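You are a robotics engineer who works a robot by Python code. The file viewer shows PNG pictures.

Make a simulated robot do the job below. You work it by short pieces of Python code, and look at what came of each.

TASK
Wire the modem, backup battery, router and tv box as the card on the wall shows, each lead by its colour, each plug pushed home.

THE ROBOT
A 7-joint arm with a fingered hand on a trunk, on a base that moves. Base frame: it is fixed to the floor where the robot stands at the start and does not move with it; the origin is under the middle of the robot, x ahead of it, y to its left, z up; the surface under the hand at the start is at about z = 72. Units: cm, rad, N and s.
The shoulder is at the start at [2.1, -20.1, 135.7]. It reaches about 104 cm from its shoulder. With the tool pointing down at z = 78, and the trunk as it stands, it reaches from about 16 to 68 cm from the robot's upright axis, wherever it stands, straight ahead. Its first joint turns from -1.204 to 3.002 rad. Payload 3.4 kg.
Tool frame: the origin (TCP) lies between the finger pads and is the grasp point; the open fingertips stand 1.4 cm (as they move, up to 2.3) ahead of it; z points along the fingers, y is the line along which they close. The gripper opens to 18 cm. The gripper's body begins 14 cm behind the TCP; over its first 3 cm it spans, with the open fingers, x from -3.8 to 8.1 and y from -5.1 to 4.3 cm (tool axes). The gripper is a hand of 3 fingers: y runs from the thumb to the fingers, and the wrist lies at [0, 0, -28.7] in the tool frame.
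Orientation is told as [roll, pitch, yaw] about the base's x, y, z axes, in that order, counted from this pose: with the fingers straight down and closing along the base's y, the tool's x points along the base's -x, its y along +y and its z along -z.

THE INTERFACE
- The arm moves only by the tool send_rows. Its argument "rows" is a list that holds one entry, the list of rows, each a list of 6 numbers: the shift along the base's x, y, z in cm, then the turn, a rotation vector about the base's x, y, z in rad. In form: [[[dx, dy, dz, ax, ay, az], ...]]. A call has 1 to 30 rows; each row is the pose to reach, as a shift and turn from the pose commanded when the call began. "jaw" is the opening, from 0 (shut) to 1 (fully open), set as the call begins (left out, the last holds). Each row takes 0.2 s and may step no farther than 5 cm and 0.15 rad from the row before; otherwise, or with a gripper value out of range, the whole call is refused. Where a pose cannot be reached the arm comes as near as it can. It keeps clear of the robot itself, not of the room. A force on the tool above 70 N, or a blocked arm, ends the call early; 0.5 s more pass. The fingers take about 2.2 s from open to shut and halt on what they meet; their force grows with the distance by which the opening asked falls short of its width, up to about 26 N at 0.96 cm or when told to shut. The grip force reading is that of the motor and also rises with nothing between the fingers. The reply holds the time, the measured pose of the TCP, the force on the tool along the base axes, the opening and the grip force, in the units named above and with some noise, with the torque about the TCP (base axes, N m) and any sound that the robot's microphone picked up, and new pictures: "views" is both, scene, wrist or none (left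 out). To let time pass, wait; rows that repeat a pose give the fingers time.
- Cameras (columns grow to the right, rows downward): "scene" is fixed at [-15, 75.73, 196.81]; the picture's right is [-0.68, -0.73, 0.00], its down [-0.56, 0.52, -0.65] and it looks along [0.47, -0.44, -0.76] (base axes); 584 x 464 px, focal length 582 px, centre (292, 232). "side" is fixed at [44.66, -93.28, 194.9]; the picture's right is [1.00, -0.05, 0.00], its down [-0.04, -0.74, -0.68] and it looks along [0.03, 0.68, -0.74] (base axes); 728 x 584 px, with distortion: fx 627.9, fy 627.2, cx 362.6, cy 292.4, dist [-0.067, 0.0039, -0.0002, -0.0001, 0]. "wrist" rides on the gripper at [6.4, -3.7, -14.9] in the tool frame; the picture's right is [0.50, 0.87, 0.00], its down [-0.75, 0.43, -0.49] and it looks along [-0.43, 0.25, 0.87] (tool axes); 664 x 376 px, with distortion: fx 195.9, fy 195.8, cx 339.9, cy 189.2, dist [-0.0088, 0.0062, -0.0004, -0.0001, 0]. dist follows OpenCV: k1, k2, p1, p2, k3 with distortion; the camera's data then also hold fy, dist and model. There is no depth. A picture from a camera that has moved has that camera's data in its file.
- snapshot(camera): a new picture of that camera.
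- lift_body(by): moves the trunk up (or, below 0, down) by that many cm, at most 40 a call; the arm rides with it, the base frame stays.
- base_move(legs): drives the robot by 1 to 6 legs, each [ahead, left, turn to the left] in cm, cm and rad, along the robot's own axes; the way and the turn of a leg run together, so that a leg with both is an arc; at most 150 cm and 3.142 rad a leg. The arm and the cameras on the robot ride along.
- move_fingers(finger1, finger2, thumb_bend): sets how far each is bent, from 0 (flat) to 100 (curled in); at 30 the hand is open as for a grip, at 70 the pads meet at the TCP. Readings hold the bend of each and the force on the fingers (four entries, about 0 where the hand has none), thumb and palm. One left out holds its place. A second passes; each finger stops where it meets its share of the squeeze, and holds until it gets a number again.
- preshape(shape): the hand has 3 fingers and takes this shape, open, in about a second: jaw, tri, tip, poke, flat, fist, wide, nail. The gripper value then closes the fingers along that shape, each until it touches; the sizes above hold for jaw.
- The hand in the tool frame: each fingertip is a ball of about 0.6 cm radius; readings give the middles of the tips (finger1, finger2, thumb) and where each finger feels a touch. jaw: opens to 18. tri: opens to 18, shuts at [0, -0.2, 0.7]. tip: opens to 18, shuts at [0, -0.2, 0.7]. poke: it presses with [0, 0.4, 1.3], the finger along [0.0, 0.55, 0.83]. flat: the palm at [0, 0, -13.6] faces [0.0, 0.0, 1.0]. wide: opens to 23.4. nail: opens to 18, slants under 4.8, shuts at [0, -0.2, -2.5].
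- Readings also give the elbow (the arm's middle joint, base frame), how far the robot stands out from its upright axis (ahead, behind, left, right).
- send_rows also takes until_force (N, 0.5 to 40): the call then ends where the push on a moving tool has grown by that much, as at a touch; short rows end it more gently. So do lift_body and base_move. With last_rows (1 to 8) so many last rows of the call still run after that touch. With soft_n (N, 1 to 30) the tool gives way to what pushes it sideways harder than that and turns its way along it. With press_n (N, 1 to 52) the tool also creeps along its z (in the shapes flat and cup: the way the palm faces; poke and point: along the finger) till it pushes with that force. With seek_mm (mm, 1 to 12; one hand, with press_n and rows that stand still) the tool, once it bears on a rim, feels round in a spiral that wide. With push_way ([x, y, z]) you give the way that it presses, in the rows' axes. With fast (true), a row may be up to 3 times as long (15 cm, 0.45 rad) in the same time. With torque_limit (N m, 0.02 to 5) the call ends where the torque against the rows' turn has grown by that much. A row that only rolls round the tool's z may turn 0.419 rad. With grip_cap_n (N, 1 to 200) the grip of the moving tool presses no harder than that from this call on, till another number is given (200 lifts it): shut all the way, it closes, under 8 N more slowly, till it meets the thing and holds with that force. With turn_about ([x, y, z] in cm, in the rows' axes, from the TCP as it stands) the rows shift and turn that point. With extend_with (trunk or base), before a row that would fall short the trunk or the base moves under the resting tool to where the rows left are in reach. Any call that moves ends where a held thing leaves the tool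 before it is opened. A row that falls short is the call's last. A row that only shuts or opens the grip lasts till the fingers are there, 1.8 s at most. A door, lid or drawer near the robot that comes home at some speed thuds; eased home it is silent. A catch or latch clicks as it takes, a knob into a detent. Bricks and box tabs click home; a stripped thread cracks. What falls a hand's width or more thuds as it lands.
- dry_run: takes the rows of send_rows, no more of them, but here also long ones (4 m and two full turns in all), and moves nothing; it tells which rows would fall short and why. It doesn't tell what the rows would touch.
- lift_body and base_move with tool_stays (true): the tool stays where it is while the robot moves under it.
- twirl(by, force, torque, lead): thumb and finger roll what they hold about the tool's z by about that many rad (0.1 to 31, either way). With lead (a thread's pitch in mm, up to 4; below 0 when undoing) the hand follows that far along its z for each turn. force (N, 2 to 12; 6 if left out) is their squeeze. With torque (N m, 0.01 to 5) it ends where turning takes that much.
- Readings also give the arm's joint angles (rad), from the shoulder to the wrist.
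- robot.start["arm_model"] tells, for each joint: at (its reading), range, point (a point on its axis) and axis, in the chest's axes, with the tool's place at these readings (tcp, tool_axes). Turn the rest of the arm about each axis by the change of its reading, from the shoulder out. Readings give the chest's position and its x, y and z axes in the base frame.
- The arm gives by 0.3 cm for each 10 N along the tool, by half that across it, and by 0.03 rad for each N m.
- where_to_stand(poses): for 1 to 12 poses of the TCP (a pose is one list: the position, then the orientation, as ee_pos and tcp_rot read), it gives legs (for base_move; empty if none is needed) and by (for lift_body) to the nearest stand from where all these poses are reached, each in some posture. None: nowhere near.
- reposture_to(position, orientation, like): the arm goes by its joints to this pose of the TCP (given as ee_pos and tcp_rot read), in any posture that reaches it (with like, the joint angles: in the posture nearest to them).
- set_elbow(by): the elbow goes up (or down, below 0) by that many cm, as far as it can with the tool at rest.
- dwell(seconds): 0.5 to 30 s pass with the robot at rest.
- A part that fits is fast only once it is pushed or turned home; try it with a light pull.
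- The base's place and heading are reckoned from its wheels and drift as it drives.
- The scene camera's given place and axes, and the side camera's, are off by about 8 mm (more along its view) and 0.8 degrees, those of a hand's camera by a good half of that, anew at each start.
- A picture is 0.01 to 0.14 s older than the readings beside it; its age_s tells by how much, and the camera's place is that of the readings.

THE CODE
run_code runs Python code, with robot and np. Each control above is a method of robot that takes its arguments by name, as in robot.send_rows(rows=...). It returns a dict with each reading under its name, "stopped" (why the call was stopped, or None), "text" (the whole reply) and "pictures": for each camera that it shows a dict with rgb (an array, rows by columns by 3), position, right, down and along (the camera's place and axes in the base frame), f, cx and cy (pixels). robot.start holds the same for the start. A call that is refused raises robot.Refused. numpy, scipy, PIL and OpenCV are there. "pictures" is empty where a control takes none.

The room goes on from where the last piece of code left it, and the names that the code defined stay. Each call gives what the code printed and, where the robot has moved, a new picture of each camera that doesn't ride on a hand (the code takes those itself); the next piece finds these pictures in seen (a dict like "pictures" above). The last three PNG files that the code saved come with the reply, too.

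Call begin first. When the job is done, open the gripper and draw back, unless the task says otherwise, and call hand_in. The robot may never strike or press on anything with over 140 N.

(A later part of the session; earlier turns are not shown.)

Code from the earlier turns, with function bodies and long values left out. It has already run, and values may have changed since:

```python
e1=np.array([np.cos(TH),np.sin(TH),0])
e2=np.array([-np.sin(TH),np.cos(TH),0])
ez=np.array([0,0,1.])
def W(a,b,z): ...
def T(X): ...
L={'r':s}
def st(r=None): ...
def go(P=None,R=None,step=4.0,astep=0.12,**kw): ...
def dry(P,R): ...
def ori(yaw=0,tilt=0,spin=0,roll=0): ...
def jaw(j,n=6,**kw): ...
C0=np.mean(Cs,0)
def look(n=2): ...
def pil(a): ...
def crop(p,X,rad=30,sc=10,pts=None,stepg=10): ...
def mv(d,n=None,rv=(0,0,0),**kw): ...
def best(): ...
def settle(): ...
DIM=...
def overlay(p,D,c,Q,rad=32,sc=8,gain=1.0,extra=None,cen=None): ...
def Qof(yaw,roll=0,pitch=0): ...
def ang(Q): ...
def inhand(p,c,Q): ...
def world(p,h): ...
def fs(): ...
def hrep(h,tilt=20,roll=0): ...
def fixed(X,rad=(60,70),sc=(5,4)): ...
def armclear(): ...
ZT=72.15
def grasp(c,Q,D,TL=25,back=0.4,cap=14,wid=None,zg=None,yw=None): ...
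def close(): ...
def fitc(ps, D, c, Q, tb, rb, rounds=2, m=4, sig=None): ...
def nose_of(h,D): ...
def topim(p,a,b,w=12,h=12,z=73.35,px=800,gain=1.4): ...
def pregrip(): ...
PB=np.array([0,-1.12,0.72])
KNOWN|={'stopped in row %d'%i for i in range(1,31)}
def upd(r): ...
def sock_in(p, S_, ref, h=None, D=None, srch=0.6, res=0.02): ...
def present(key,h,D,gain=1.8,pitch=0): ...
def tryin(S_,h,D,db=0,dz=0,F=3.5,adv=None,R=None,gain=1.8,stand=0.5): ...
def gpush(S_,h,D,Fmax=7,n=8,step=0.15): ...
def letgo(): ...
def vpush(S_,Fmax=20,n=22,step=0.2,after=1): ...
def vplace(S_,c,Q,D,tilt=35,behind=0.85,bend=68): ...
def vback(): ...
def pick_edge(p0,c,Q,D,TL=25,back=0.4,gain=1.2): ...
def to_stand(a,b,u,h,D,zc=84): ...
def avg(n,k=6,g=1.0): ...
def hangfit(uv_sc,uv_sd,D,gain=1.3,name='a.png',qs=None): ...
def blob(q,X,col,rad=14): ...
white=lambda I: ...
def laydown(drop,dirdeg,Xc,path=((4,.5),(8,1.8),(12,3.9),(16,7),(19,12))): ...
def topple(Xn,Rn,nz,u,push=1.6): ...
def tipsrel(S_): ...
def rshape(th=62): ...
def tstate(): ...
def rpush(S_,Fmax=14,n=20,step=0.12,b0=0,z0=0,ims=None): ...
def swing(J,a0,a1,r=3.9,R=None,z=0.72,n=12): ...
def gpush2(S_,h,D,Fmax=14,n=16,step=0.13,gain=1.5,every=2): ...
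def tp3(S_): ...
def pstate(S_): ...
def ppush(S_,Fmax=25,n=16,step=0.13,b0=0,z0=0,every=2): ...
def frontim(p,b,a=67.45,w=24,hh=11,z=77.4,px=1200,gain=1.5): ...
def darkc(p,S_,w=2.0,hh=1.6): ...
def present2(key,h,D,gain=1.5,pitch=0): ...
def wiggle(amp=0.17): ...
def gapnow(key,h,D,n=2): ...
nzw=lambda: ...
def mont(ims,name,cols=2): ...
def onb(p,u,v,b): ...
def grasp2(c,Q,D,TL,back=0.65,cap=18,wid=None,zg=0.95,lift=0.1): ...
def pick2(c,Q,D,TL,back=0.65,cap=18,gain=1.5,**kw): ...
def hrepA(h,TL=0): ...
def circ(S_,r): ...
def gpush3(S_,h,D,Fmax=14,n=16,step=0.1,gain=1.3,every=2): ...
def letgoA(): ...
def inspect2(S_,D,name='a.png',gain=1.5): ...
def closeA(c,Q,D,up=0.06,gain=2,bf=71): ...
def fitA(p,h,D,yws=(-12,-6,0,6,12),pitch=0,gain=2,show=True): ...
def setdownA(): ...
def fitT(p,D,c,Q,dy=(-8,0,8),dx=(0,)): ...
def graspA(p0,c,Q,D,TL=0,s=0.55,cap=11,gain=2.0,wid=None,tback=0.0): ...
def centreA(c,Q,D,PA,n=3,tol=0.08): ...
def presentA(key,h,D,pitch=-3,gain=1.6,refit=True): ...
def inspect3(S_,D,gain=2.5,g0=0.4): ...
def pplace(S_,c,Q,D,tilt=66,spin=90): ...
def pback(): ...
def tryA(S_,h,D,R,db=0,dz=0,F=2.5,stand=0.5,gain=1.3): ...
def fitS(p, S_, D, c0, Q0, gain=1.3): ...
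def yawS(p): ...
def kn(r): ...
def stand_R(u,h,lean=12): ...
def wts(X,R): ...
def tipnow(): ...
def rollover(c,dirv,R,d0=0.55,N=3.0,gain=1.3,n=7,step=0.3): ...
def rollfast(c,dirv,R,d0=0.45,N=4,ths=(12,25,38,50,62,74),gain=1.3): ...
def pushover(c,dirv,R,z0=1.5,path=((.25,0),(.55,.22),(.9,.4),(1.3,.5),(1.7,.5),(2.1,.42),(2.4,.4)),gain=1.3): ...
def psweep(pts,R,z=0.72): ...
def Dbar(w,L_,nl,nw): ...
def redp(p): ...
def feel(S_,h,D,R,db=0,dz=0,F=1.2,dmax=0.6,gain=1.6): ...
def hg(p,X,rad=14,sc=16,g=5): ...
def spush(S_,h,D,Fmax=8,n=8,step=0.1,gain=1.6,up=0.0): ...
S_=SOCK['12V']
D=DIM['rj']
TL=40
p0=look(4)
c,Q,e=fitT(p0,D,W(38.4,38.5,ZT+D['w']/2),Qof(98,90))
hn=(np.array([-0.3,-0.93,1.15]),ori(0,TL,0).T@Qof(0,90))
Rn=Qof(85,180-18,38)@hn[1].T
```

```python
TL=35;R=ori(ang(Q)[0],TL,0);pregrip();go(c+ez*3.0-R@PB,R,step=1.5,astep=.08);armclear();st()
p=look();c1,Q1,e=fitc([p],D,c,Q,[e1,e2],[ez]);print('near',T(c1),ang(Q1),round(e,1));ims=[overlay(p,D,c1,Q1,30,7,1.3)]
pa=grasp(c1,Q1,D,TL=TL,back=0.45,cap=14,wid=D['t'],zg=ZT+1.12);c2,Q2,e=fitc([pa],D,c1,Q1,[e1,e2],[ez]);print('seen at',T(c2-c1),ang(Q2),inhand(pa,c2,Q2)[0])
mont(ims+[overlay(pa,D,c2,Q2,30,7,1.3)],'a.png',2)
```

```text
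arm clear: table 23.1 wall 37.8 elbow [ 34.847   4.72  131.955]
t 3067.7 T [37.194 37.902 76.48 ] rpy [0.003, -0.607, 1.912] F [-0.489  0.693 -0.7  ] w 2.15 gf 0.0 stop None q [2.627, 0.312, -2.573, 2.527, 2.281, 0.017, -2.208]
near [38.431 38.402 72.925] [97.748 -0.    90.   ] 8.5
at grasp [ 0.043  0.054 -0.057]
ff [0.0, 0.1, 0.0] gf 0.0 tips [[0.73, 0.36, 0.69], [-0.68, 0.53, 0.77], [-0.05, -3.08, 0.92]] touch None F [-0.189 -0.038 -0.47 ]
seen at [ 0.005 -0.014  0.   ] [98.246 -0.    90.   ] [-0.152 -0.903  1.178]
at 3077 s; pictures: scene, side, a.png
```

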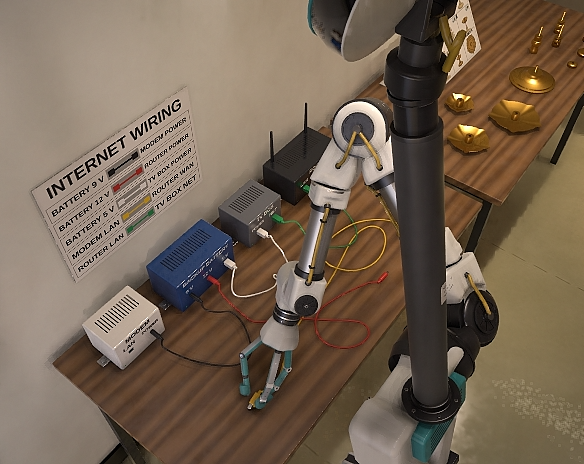

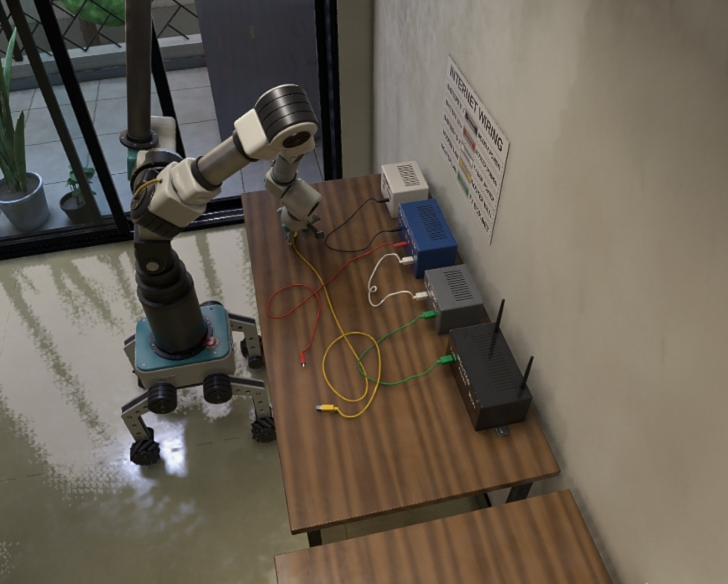

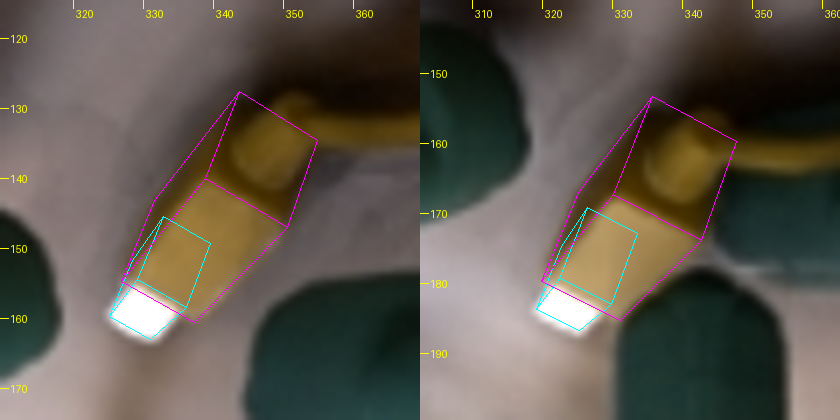

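```python
pb=close();c3,Q3,e=fitc([pb],D,c2+pa['Rt'][:,1]*.2,Q2,[e1,e2],[ez]);h=inhand(pb,c3,Q3);hrep(h,TL)
mv([0,0,1.5],5);p=look();fs();ims=[overlay(pb,D,c3,Q3,30,7,1.3),overlay(p,D,*world(p,h),30,7,1.3)]
def goplug(X,Qp,h,**kw):
    Rn=Qp@h[1].T;return go(X-Rn@h[0],Rn,**kw)
goplug(W(39,42,ZT+5),Qof(95,115,15),h,step=1,astep=.07);st();armclear()
goplug(W(39.5,44,ZT+5),Qof(93,140,30),h,step=1,astep=.07);st();armclear()
goplug(W(40,47,ZT+5),Qof(92,165,38),h,step=1,astep=.07);settle();st();armclear();fs()
p=look();ims+=[overlay(p,D,*world(p,h),30,7,1.3),pil(p['rgb']*1.2)]+fixed(W(40,43,74),(50,60),(4,3.4));mont(ims,'a.png',3)
```

```text
ff [4.7, 5.1, 0.1] gf 8.9 tips [[0.46, 0.18, 0.68], [-0.6, 0.21, 0.7], [0.01, -1.89, 0.9]] touch [[0.53, -0.23, 0.8], [-0.61, -0.2, 0.77], [0.06, -1.47, 0.84]] F [0.15 0.4  0.99]
in hand c [-0.234 -0.924  1.258] yaw,pitch,roll [ 2.316 -0.061 90.093]
ff [4.5, 4.9, 0.0] gf 9.4 tips [[0.65, 0.26, 0.72], [-0.6, 0.21, 0.7], [0.01, -1.89, 0.9]] touch [[0.51, -0.2, 0.79], [-0.69, -0.21, 0.79], [0.02, -1.6, 0.93]] F [-0.297  0.041 -0.12 ]
t 3083.9 T [38.462 41.367 78.56 ] rpy [0.42, -0.279, 1.547] F [ 0.163 -0.231 -0.3  ] w 0.71 gf 9.4 stop None q [2.468, 0.262, -2.236, 2.145, 2.613, -0.665, -1.963]
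arm clear: table 26.7 wall 29.6 elbow [ 38.448   7.542 128.375]
t 3086.0 T [39.681 43.897 78.58 ] rpy [0.703, 0.114, 1.311] F [ 0.068  0.394 -1.3  ] w 0.7 gf 9.3 stop None q [2.187, 0.195, -2.03, 1.749, 2.665, -1.182, -1.593]
arm clear: table 23.4 wall 20.5 elbow [ 44.176  10.403 118.549]
t 3088.6 T [40.508 47.102 78.74 ] rpy [0.946, 0.426, 1.113] F [ 0.493 -0.085 -1.1  ] w 0.7 gf 9.3 stop None q [1.904, 0.188, -1.854, 1.463, 2.71, -1.428, -1.272]
arm clear: table 17.1 wall 14.6 elbow [ 46.27   10.809 108.501]
ff [4.4, 5.1, 0.0] gf 9.3 tips [[0.52, 0.08, 0.72], [-0.6, 0.13, 0.7], [-0.04, -1.98, 0.83]] touch [[0.47, -0.29, 0.81], [-0.61, -0.22, 0.8], [0.07, -1.62, 0.91]] F [0.317 0.31  0.21 ]
at 3090 s; pictures: scene, side, a.png
```

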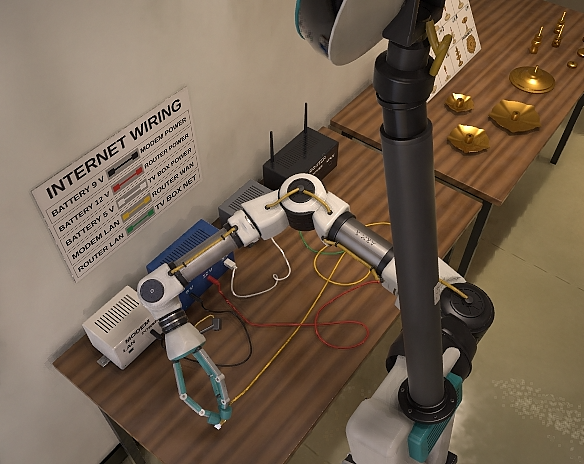

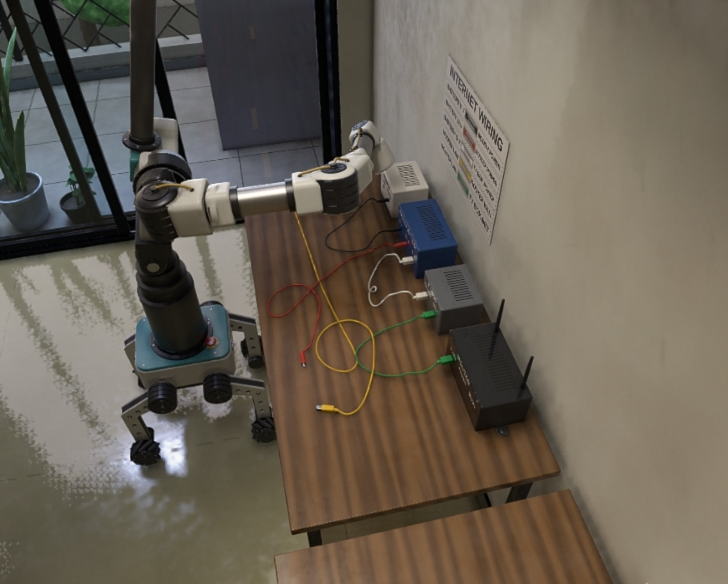

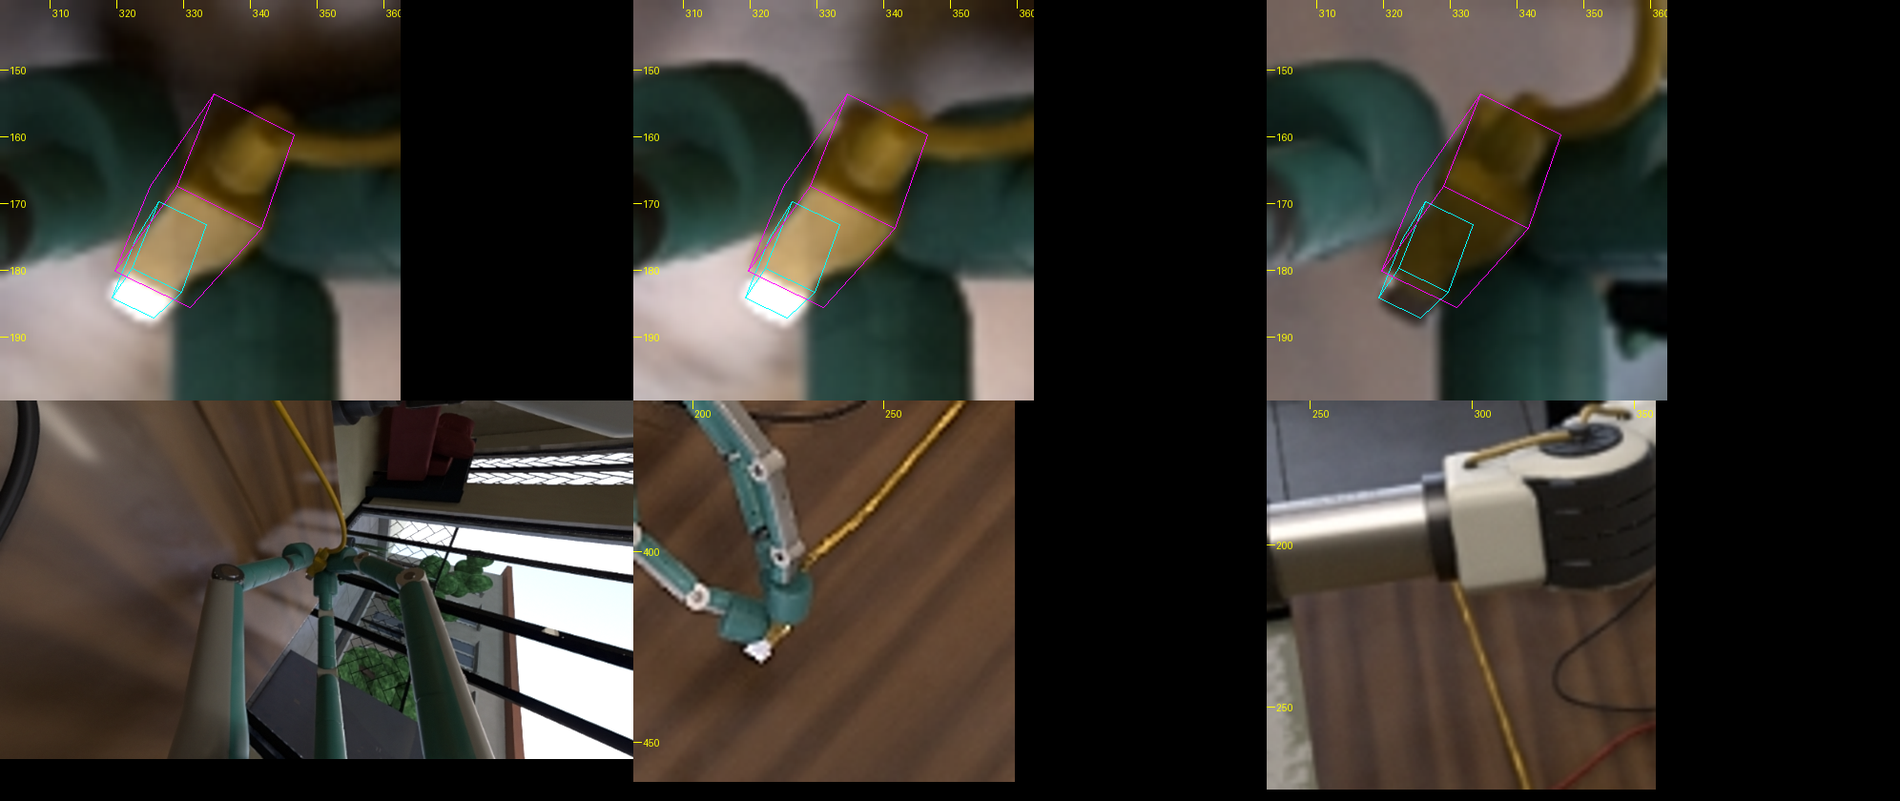

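```python
def lowpts():
    P,Rt=best();print({k:round(T(P+Rt@np.array(v))[2]-ZT,1) for k,v in dict(cam=C0,camcorner=(8.1,-5.1,-15),knuckle=(0,-5.7,-7.5),thumb=L['r']['fingertips'][2],nose=nose_of(h,D),body=(-3.8,-5.1,-14)).items()})
lowpts();P,Rt=best();zn=T(P+Rt@nose_of(h,D))[2]-ZT
mv(-ez*(zn-1.0)-e2*0.8,6);settle();lowpts();r=mv(-ez*0.9,9,until_force=1.2);settle();lowpts();fs();armclear()
p=look();mont([crop(dict(p,rgb=p['rgb']*1.4),world(p,h)[0],60,4)]+fixed(W(40,46,74),(30,40),(8,6))[:1],'a.png',3)
```

```text
{'cam': np.float64(14.5), 'camcorner': np.float64(14.2), 'knuckle': np.float64(6.4), 'thumb': np.float64(4.7), 'nose': np.float64(3.6), 'body': np.float64(8.8)}
{'cam': np.float64(11.9), 'camcorner': np.float64(11.6), 'knuckle': np.float64(3.8), 'thumb': np.float64(2.1), 'nose': np.float64(1.0), 'body': np.float64(6.1)}
{'cam': np.float64(11.0), 'camcorner': np.float64(10.7), 'knuckle': np.float64(2.9), 'thumb': np.float64(1.2), 'nose': np.float64(0.1), 'body': np.float64(5.3)}
ff [4.9, 5.6, 0.0] gf 9.9 tips [[0.52, 0.08, 0.72], [-0.49, 0.01, 0.74], [-0.04, -1.98, 0.83]] touch [[0.5, -0.18, 0.76], [-0.48, -0.13, 0.79], [-0.01, -1.58, 0.98]] F [-0.081  0.004  1.11 ]
arm clear: table 13.6 wall 14.5 elbow [ 45.933   8.958 102.32 ]
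at 3095 s; pictures: scene, side, a.png
```

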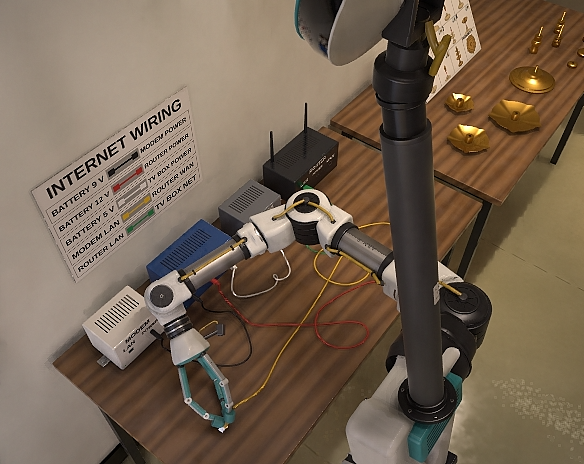

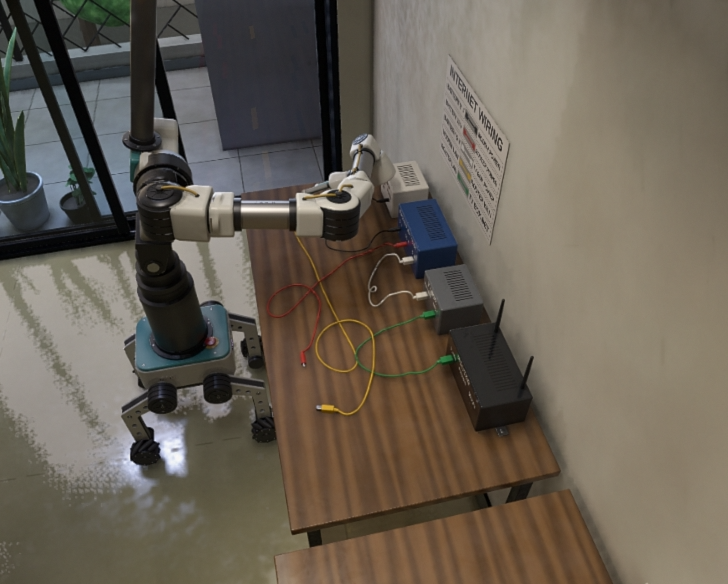

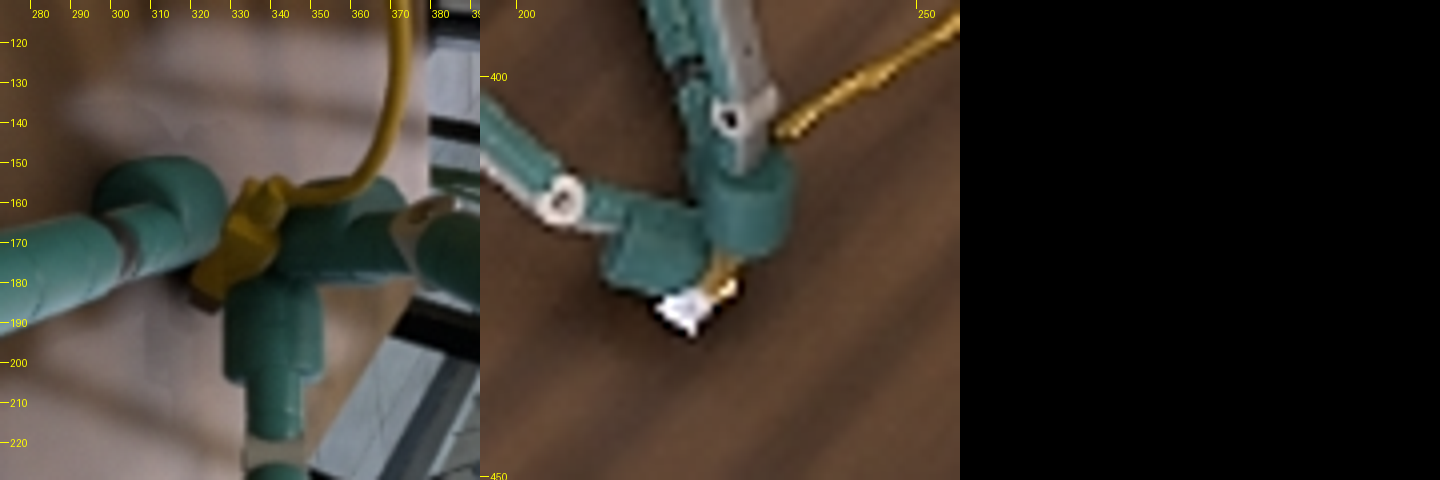

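```python
print(L['r']['bend']);cw=world(p,h)[0];bt=L['r']['bend'][2]
def pic(): 
    p=look(1);return [crop(dict(p,rgb=p['rgb']*1.5),cw,60,3.3)]+fixed(cw,(25,40),(8,6))[:1]
upd(robot.move_fingers(finger1=63,finger2=63,thumb_bend=bt-1.0));settle();fs();ims=pic()
for k in range(3):
    mv(-e2*0.8,2);settle();ims+=pic()
fs();mont(ims,'a.png',4)
```

```text
[70.0, 70.0, 66.0]
ff [0.0, 0.0, 0.0] gf 0.0 tips [[1.93, 1.09, 0.68], [-1.93, 0.97, 0.67], [0.04, -1.77, 0.74]] touch None F [ 0.086  0.087 -0.12 ]
ff [0.0, 0.0, 0.0] gf 0.1 tips [[1.93, 1.09, 0.68], [-1.93, 0.97, 0.67], [0.04, -1.77, 0.74]] touch None F [-0.135 -0.078  0.21 ]
at 3105 s; pictures: scene, side, a.png
```

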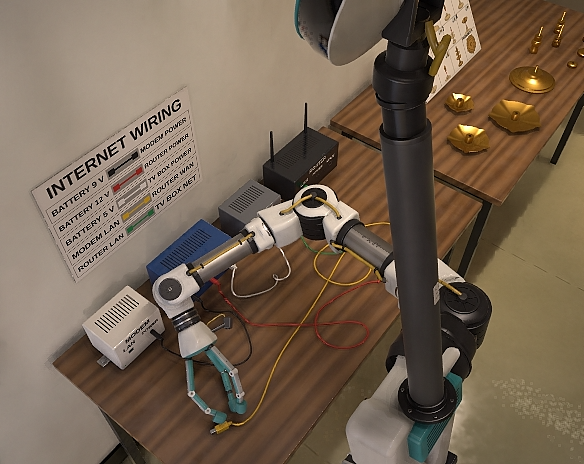

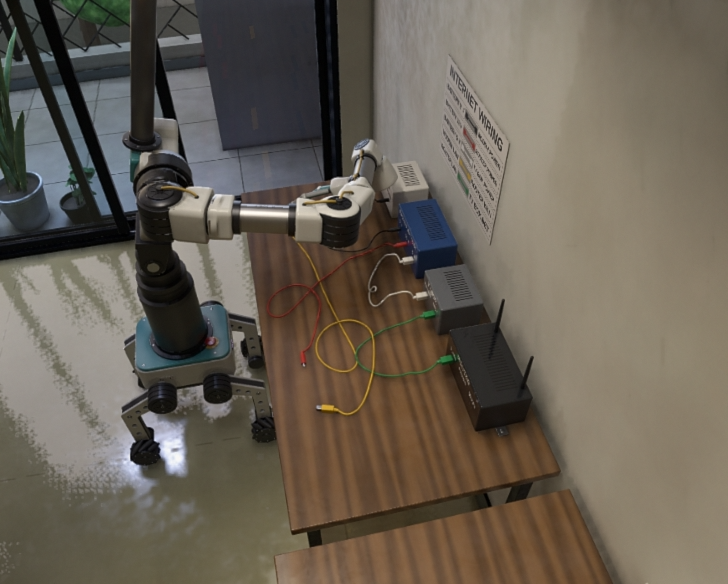

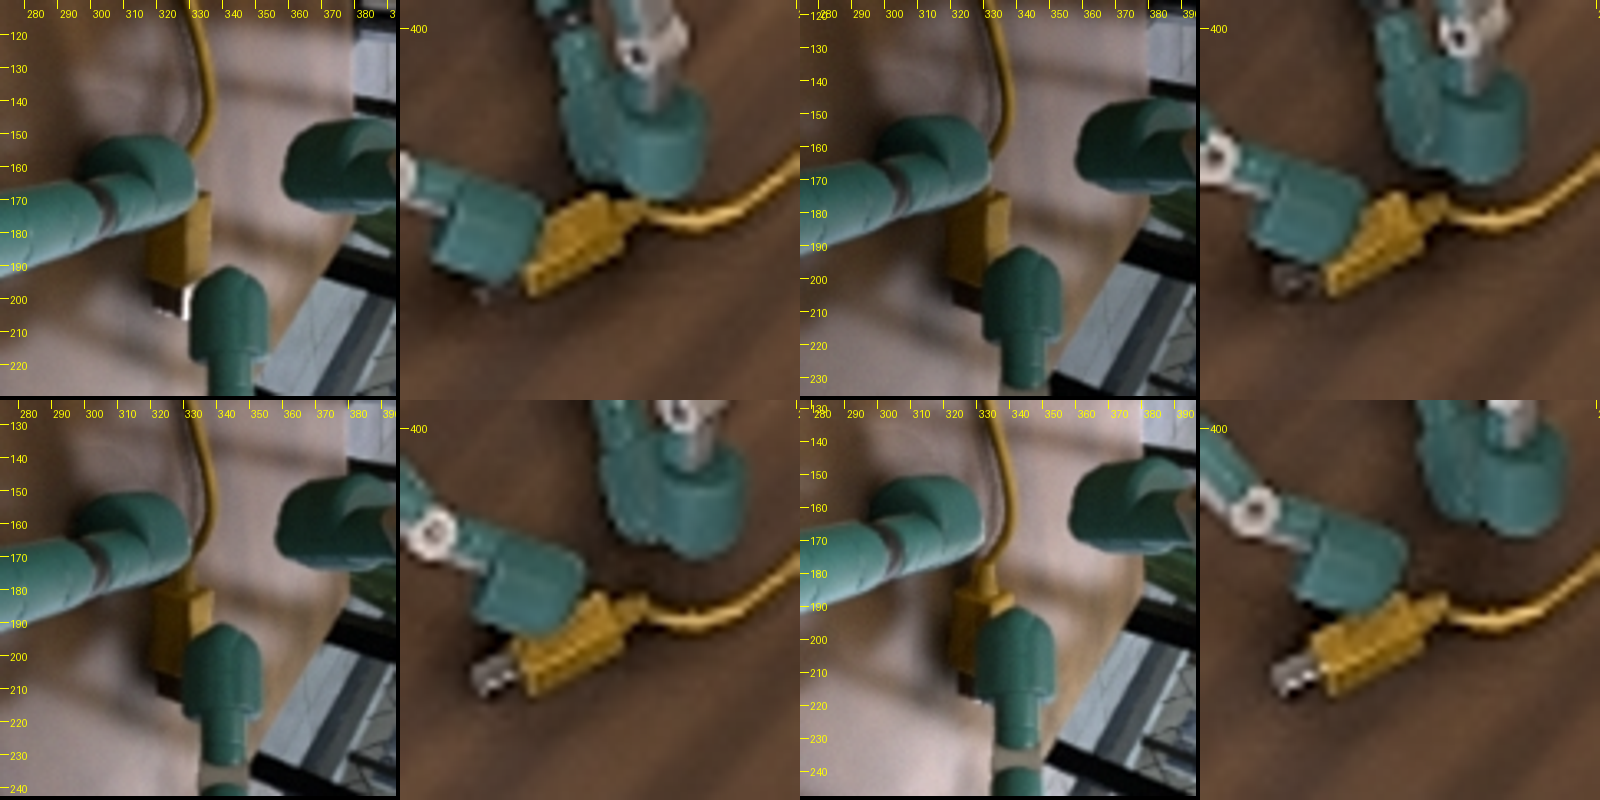

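```python
print(robot.start['arm_model']['range'])
mv(e1*1.0+ez*1.0,3);mv(ez*4,3);go(W(39,43,79),ori(95,20,0,25),step=1.5,astep=.08);go(W(39,44,78),ori(95,15,0),step=1.5,astep=.08);pregrip();st()
p0=look(3);c,Q,e=fitT(p0,D,W(38.5,46.3,ZT+D['w']/2),Qof(100,90),(-10,0,10),(-.5,0,.5));print(T(c),ang(Q),e)
hn=(np.array([-0.3,-0.93,1.1]),ori(0,25,0).T@Qof(0,90))
for a,b,yw,pt in ((33,45,100,68),(35,46,95,65),(37,46,88,62)):
    Rn=Qof(yw,180,pt)@hn[1].T;X=W(a,b,ZT+3.2);print((a,b,yw,pt),wts(X,Rn),'wrist',np.round(T(X-Rn[:,2]*28.7),1));dry(X+ez*2,Rn)
mont([topim(p0,39,43,14,14,72.9,600,1.4),overlay(p0,D,c,Q,30,7,1.3)],'a.png',2)
```

```text
[[-1.15192, 2.96706], [-0.40143, 2.56563], [-2.56563, 2.56563], [0.03491, 2.51327], [-2.86234, 2.86234], [-2.00713, 2.00713], [-3.00197, 3.00197]]
t 3113.7 T [39.109 44.056 78.2  ] rpy [0.001, -0.266, 1.821] F [-0.357  0.873  0.8  ] w 2.12 gf 0.1 stop None q [1.902, 0.45, -1.665, 2.414, 1.503, -1.223, -1.253]
[37.399 46.2   72.925] [78.862  0.    90.   ] 6.53824710799362
(33, 45, 100, 68) ([], -10.0) wrist [59.4 45.  86.6]
every row is in reach
fingertips at the last pose, as now bent (base frame): [[23.9, 49.9, 77.9], [24.3, 50.6, 76.7], [25.2, 47.1, 75.9]]
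(35, 46, 95, 65) ([], -10.0) wrist [61.4 43.2 86.3]
every row is in reach
fingertips at the last pose, as now bent (base frame): [[25.7, 51.3, 77.9], [26.1, 52.0, 76.7], [26.8, 48.5, 75.7]]
(37, 46, 88, 62) ([], -10.0) wrist [62.8 39.4 86.1]
every row is in reach
fingertips at the last pose, as now bent (base frame): [[27.7, 51.7, 77.9], [28.2, 52.4, 76.7], [28.4, 49.0, 75.6]]
at 3115 s; pictures: scene, side, a.png
```

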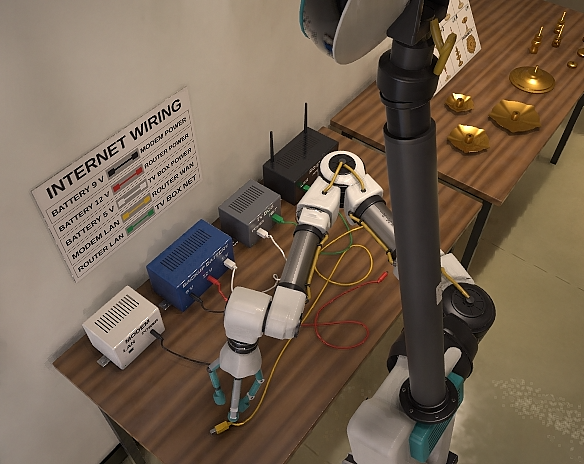

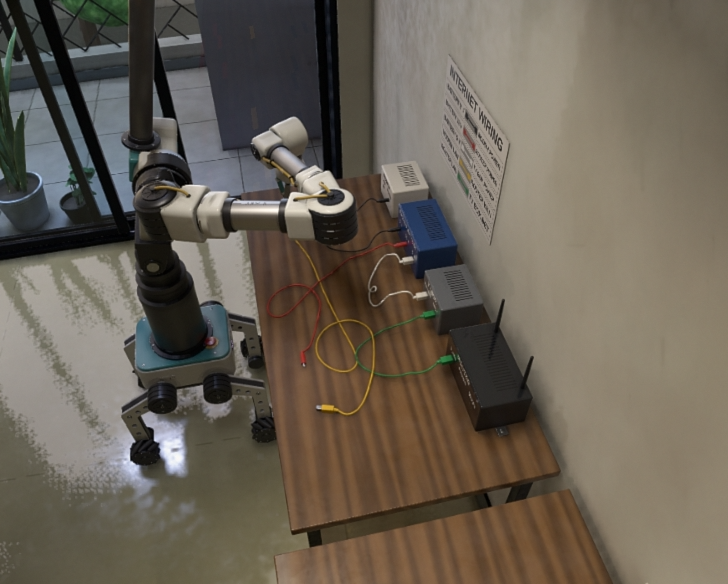

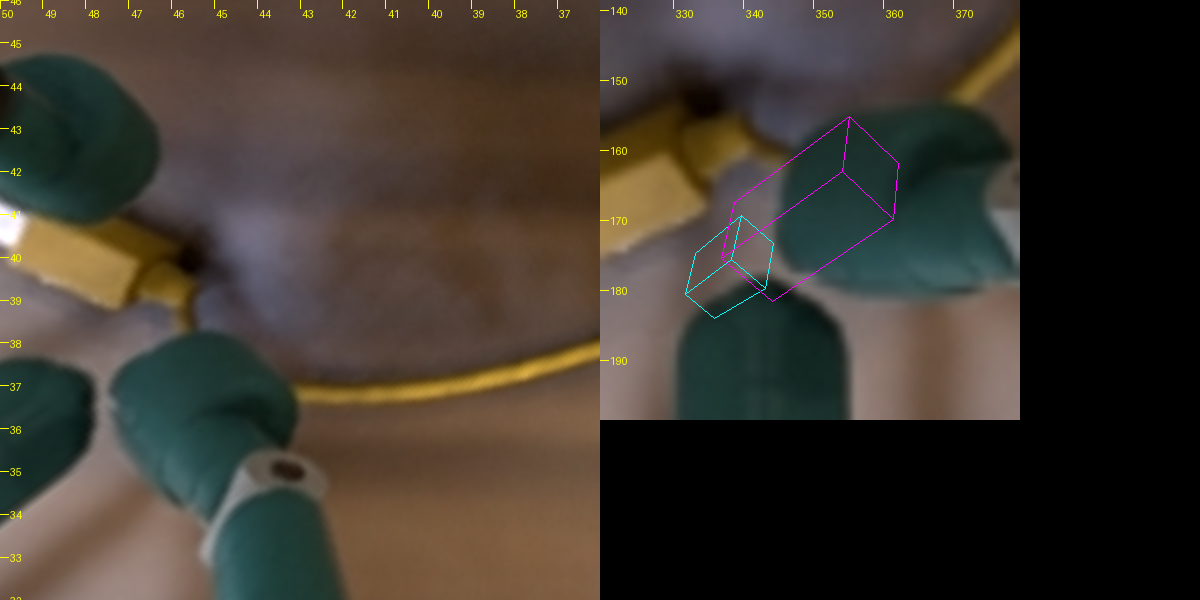

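```python
upd(robot.move_fingers(finger1=58,finger2=58,thumb_bend=58));go(W(40,47.5,77.5),ori(72,10,0),step=1.5);p0=look(3);ims=[topim(p0,40,46,12,12,72.9,600,1.4)]
for rl in (0,90):
    c,Q,e=fitT(p0,D,W(40.1,47.9,ZT+(D['w'] if rl else D['t'])/2),Qof(70,rl),(-8,0,8),(-.3,0,.3));print(rl,T(c),ang(Q),e);ims.append(overlay(p0,D,c,Q,30,7,1.3))
mont(ims,'a.png',3)
```

```text
0 [40.063 47.906 72.75 ] [66.429  0.     0.   ] 11.71319905395465
90 [40.121 47.718 72.925] [65.039 -0.    90.   ] 8.353131984456903
at 3118 s; pictures: scene, side, a.png
```

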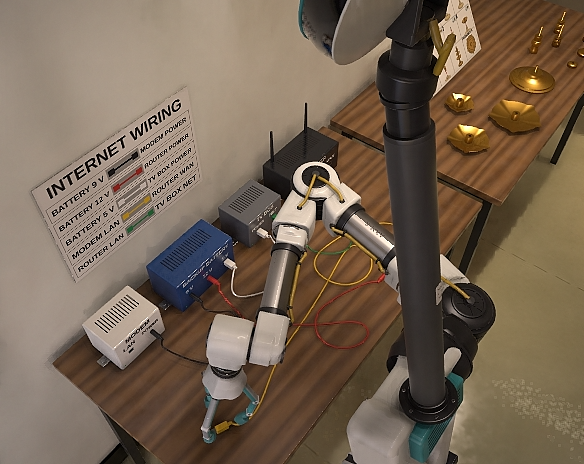

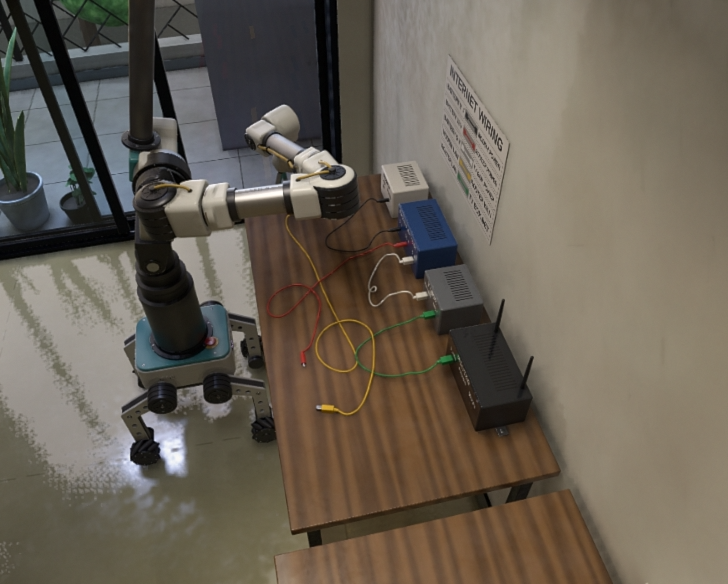

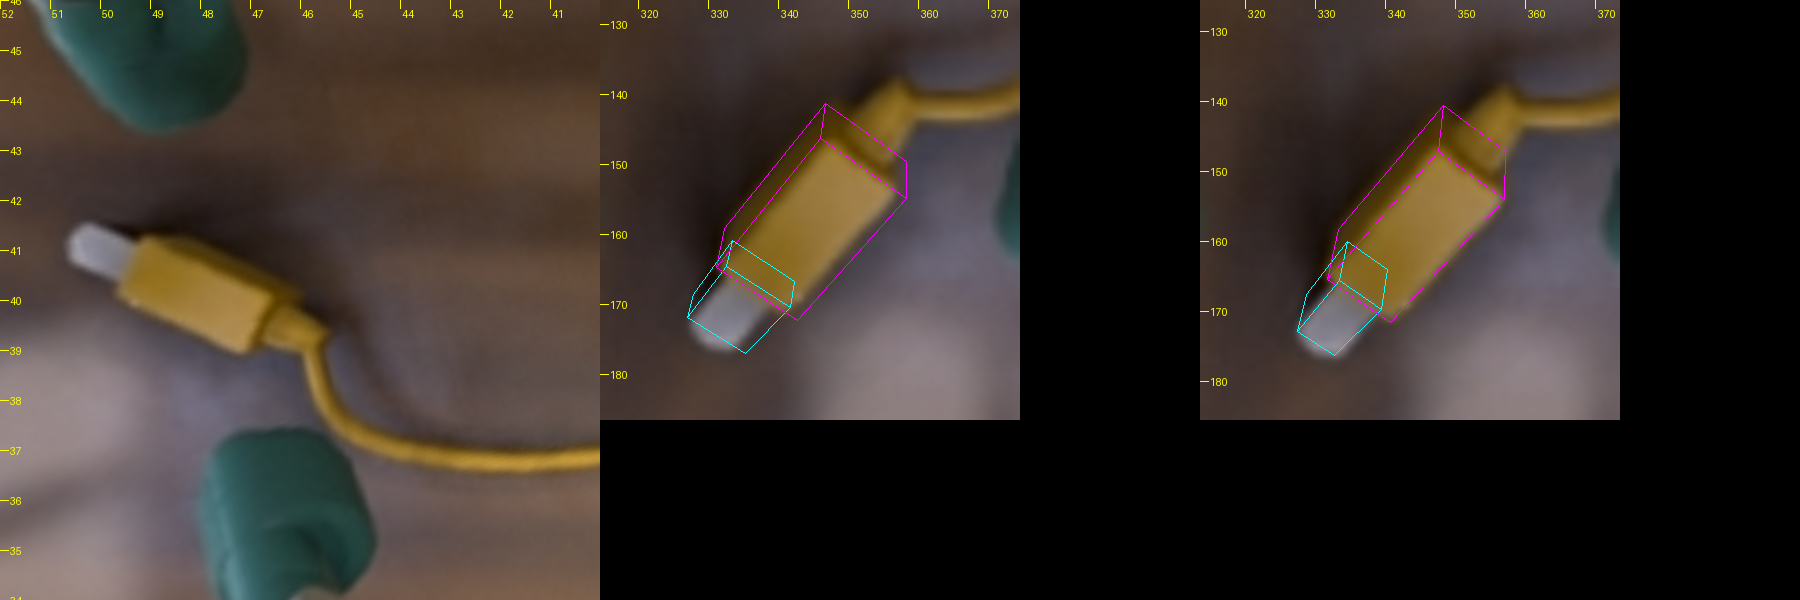

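```python
TL=25;R=ori(ang(Q)[0],TL,0);pregrip();go(c+ez*3.0-R@PB,R,step=1.5,astep=.08)
p=look();c1,Q1,e=fitc([p],D,c,Q,[e1,e2],[ez]);print('near',T(c1),ang(Q1),round(e,1))
pa=grasp(c1,Q1,D,TL=TL,back=0.45,cap=14,wid=D['t'],zg=ZT+0.95);c2,Q2,e=fitc([pa],D,c1,Q1,[e1,e2],[ez]);print('seen at',T(c2-c1),ang(Q2),inhand(pa,c2,Q2)[0])
if max(L['r']['finger forces'][i] for i in (0,1,4))>0.4: mv(ez*0.1,1);settle();fs()
pb=close();c3,Q3,e=fitc([pb],D,c2+pa['Rt'][:,1]*.2,Q2,[e1,e2],[ez]);h=inhand(pb,c3,Q3);hrep(h,TL)
mv([0,0,1.5],5);p=look();fs();mont([overlay(pa,D,c2,Q2,30,7,1.3),overlay(pb,D,c3,Q3,30,7,1.3),overlay(p,D,*world(p,h),30,7,1.3)],'a.png',3)
```

```text
near [40.08  47.803 72.925] [66.35  0.   90.  ] 7.7
at grasp [-0.169 -0.033 -0.003]
ff [0.0, 0.1, 0.0] gf 0.0 tips [[0.83, 0.41, 0.76], [-0.8, 0.45, 0.71], [-0.04, -3.09, 0.78]] touch None F [ 0.135 -0.044  0.21 ]
seen at [-0.109 -0.078  0.   ] [66.798  0.    90.   ] [-0.322 -1.024  1.057]
ff [4.7, 4.0, 0.1] gf 8.3 tips [[0.57, 0.21, 0.77], [-0.61, 0.19, 0.66], [0.01, -1.93, 0.88]] touch [[0.48, -0.11, 0.78], [-0.49, -0.28, 0.74], [-0.06, -1.54, 0.86]] F [-0.397  0.109  0.62 ]
in hand c [-0.345 -0.86   1.09 ] yaw,pitch,roll [ 1.955 -0.261 89.851]
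ff [4.6, 3.6, 0.0] gf 7.7 tips [[0.57, 0.21, 0.77], [-0.61, 0.19, 0.66], [0.01, -1.93, 0.88]] touch [[0.46, -0.2, 0.76], [-0.52, -0.19, 0.75], [0.0, -1.54, 0.84]] F [-0.163 -0.236 -0.29 ]
at 3136 s; pictures: scene, side, a.png
```

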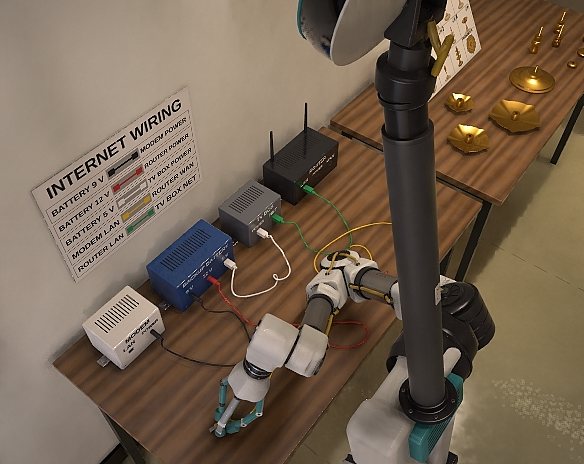

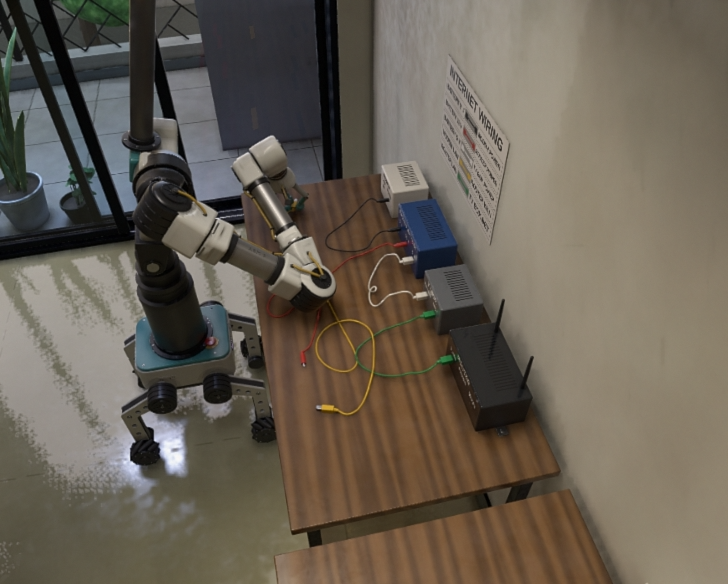

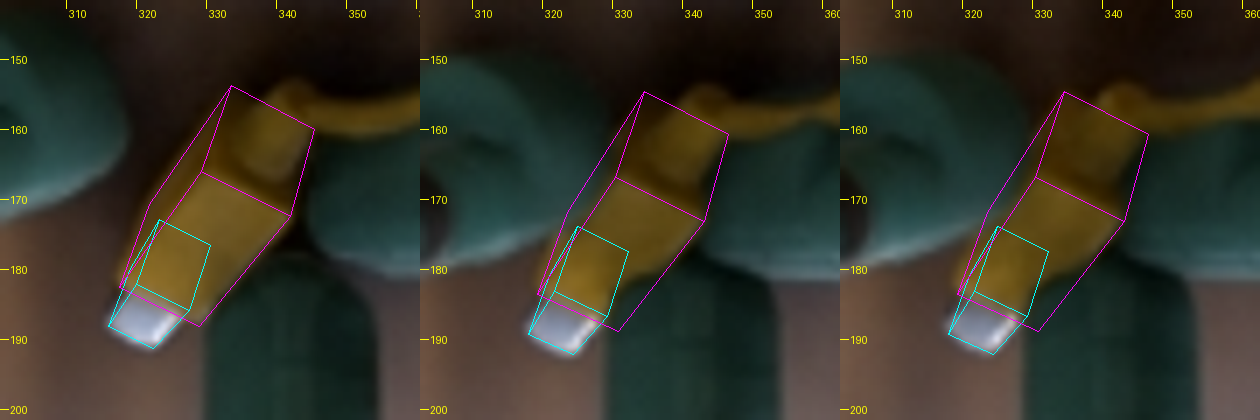

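```python
armclear();mv(ez*3,3);upd(robot.set_elbow(by=35));armclear();st()
goplug(W(38,47,ZT+6),Qof(80,115,20),h,step=1,astep=.07);armclear()
goplug(W(36,47,ZT+6),Qof(90,145,45),h,step=1,astep=.07);armclear();st()
goplug(W(34,47.5,ZT+6),Qof(97,180,68),h,step=1,astep=.07);settle();st();armclear();fs();lowpts()
p=look();ims=[overlay(p,D,*world(p,h),30,7,1.3),pil(p['rgb']*1.2)]+fixed(W(36,43,74),(50,60),(4,3.4));mont(ims,'a.png',2)
```

```text
arm clear: table 2.9 wall 35.9 elbow [38.113  5.156 83.889]
** EXTRA {'the forearm leant on something, up to 44 N': '', 'hardest press of base, trunk or arm so far': '44 N'}
** EXTRA {'out of reach, approached as far as the arm can': 'row 1', 'the forearm leant on something, up to 49 N': '', 'hardest press of base, trunk or arm so far': '48 N'}
arm clear: table -1.7 wall 38.9 elbow [35.139 10.301 79.296]
t 3138.0 T [39.115 47.262 78.23 ] rpy [-0.005, -0.431, 1.328] F [-0.771  0.235 -0.3  ] w 0.69 gf 7.6 stop None q [1.004, 0.185, -1.098, 2.505, 0.853, -2.007, -0.96]
** EXTRA {'the forearm leant on something, up to 49 N': '', 'hardest press of base, trunk or arm so far': '48 N'}
arm clear: table 7.3 wall 30.4 elbow [42.13  11.004 88.295]
** EXTRA {'hardest press of base, trunk or arm so far': '48 N'}
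arm clear: table 15.5 wall 20.5 elbow [45.464 15.655 96.534]
t 3142.8 T [36.338 47.163 79.51 ] rpy [0.687, 0.511, 1.313] F [ 0.044 -0.921 -1.4  ] w 0.68 gf 8.4 stop None q [1.546, 0.063, -1.311, 1.583, 2.159, -1.902, -0.824]
** EXTRA {'hardest press of base, trunk or arm so far': '48 N'}
** EXTRA {'hardest press of base, trunk or arm so far': '48 N'}
t 3145.9 T [34.8  48.19 79.18] rpy [0.721, 1.023, 0.935] F [ 1.111 -1.207 -0.7  ] w 0.66 gf 8.0 stop None q [1.541, 0.072, -1.443, 1.386, 2.447, -1.826, -0.435]
arm clear: table 13.3 wall 16.9 elbow [45.293 15.26  95.816]
ff [4.4, 4.0, 0.0] gf 8.0 tips [[0.63, 0.12, 0.73], [-0.42, 0.13, 0.63], [0.0, -2.03, 1.01]] touch [[0.49, -0.15, 0.81], [-0.42, -0.18, 0.78], [0.01, -1.59, 0.97]] F [-0.2   -0.392 -0.23 ]
{'cam': np.float64(17.1), 'camcorner': np.float64(18.1), 'knuckle': np.float64(8.0), 'thumb': np.float64(5.9), 'nose': np.float64(3.6), 'body': np.float64(7.5)}
** EXTRA {'hardest press of base, trunk or arm so far': '48 N'}
** EXTRA {'hardest press of base, trunk or arm so far': '48 N'}
at 3147 s; hardest press of base, trunk or arm so far: 48 N; pictures: scene, side, a.png
```

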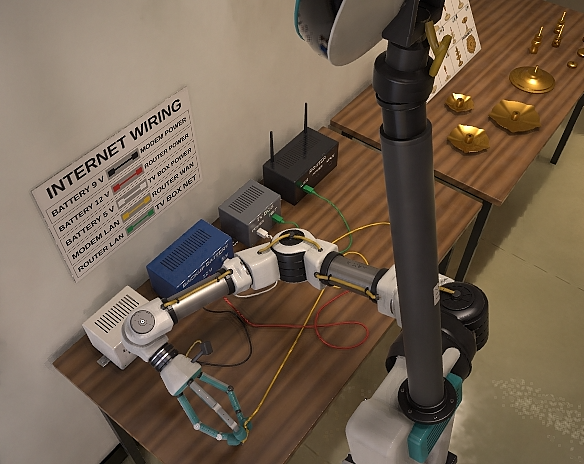

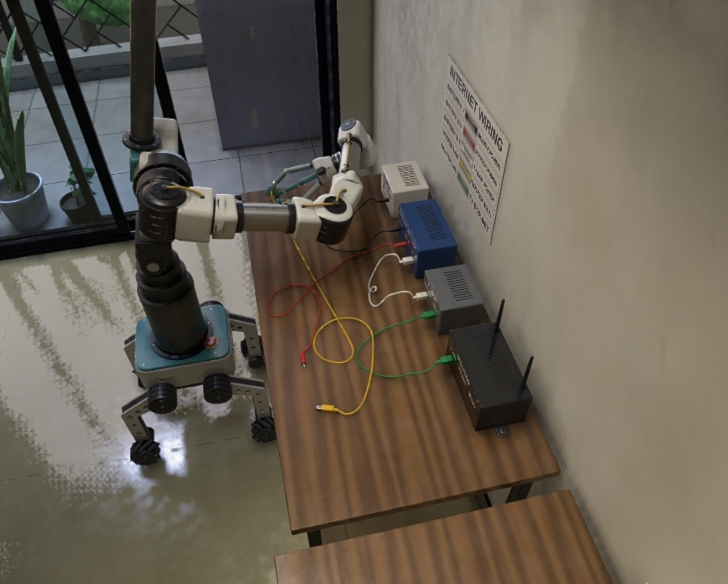

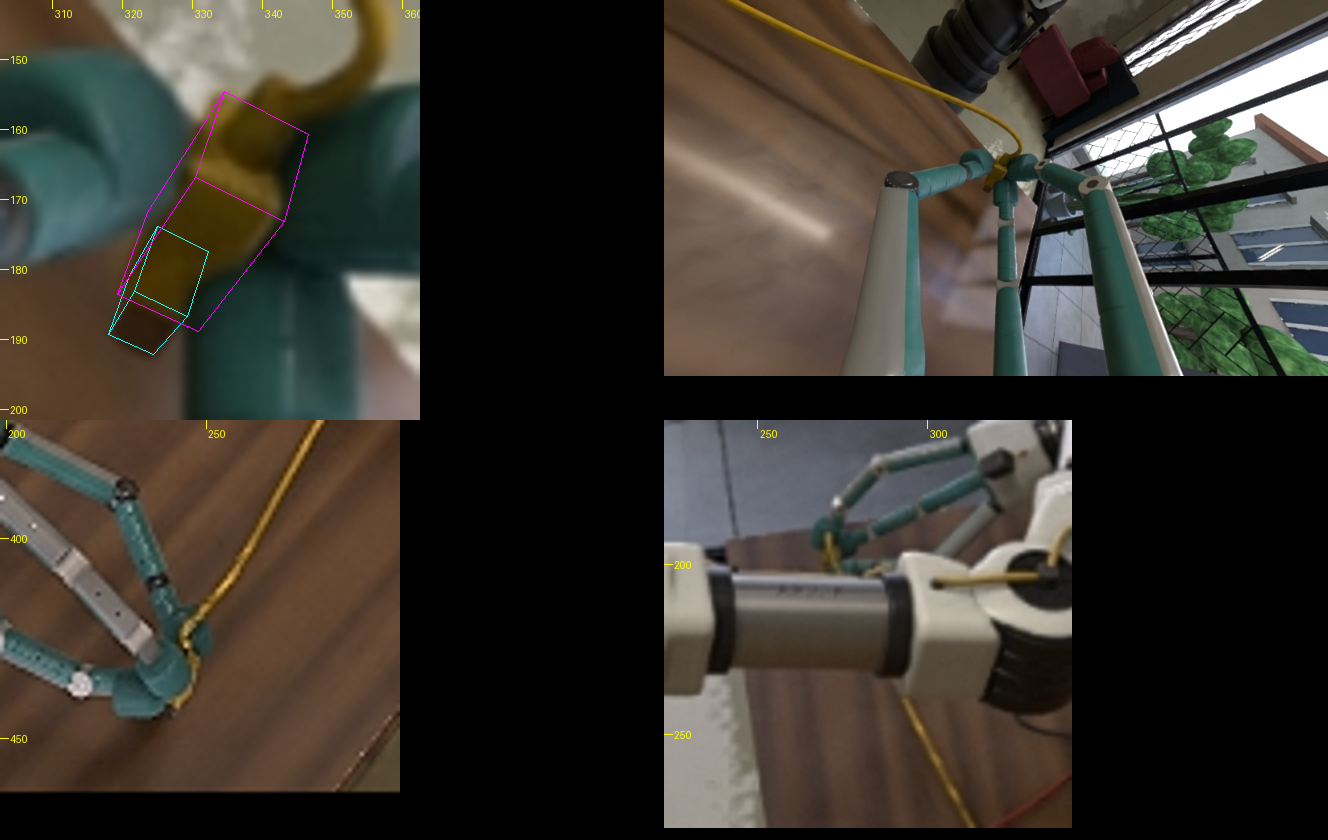

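```python
KNOWN=set(KNOWN)|{'hardest press of base, trunk or arm so far'}
_upd0=upd
class Low(Exception): pass
GUARD={'z':91}
def upd(r):
    r=_upd0(r)
    if 'elbow' in r:
        e_=T(np.array(r['elbow']))
        if e_[0]>14 and e_[2]<GUARD['z']: raise Low('elbow low %s'%np.round(e_,1))
    return r
print(T(np.array(L['r']['elbow'])),L['r']['chest position'])
r=upd(robot.set_elbow(by=12));print(r['text'][:200]);armclear();st();fs()
```

```text
[44.976 14.628 96.13 ] [0.41, 34.95, 106.25]
time_s: 3148.3
ee_pos: [26.12, 53.43, 79.17]
tcp_rot: [0.722, 1.023, 0.935]
force: [0.8, -0.1, -0.2]
wrist_torque: [-0.02, -0.04, 0.0]
gripper_width: 0.66
gripper_force: 7.7
shape: fingers
bend: [70.0
arm clear: table 13.3 wall 16.8 elbow [ 46.399  19.097 107.302]
t 3148.3 T [34.833 48.204 79.17 ] rpy [0.722, 1.023, 0.935] F [ 0.771 -0.235 -0.2  ] w 0.66 gf 7.7 stop None q [1.88, -0.03, -1.93, 1.309, 2.843, -1.651, -0.782]
ff [4.5, 4.0, 0.0] gf 7.7 tips [[0.63, 0.12, 0.73], [-0.64, 0.12, 0.75], [0.0, -2.03, 1.01]] touch [[0.51, -0.19, 0.81], [-0.48, -0.09, 0.8], [0.04, -1.56, 0.94]] F [ 0.771 -0.235 -0.2  ]
at 3148 s; hardest press of base, trunk or arm so far: 48 N; pictures: scene, side
```

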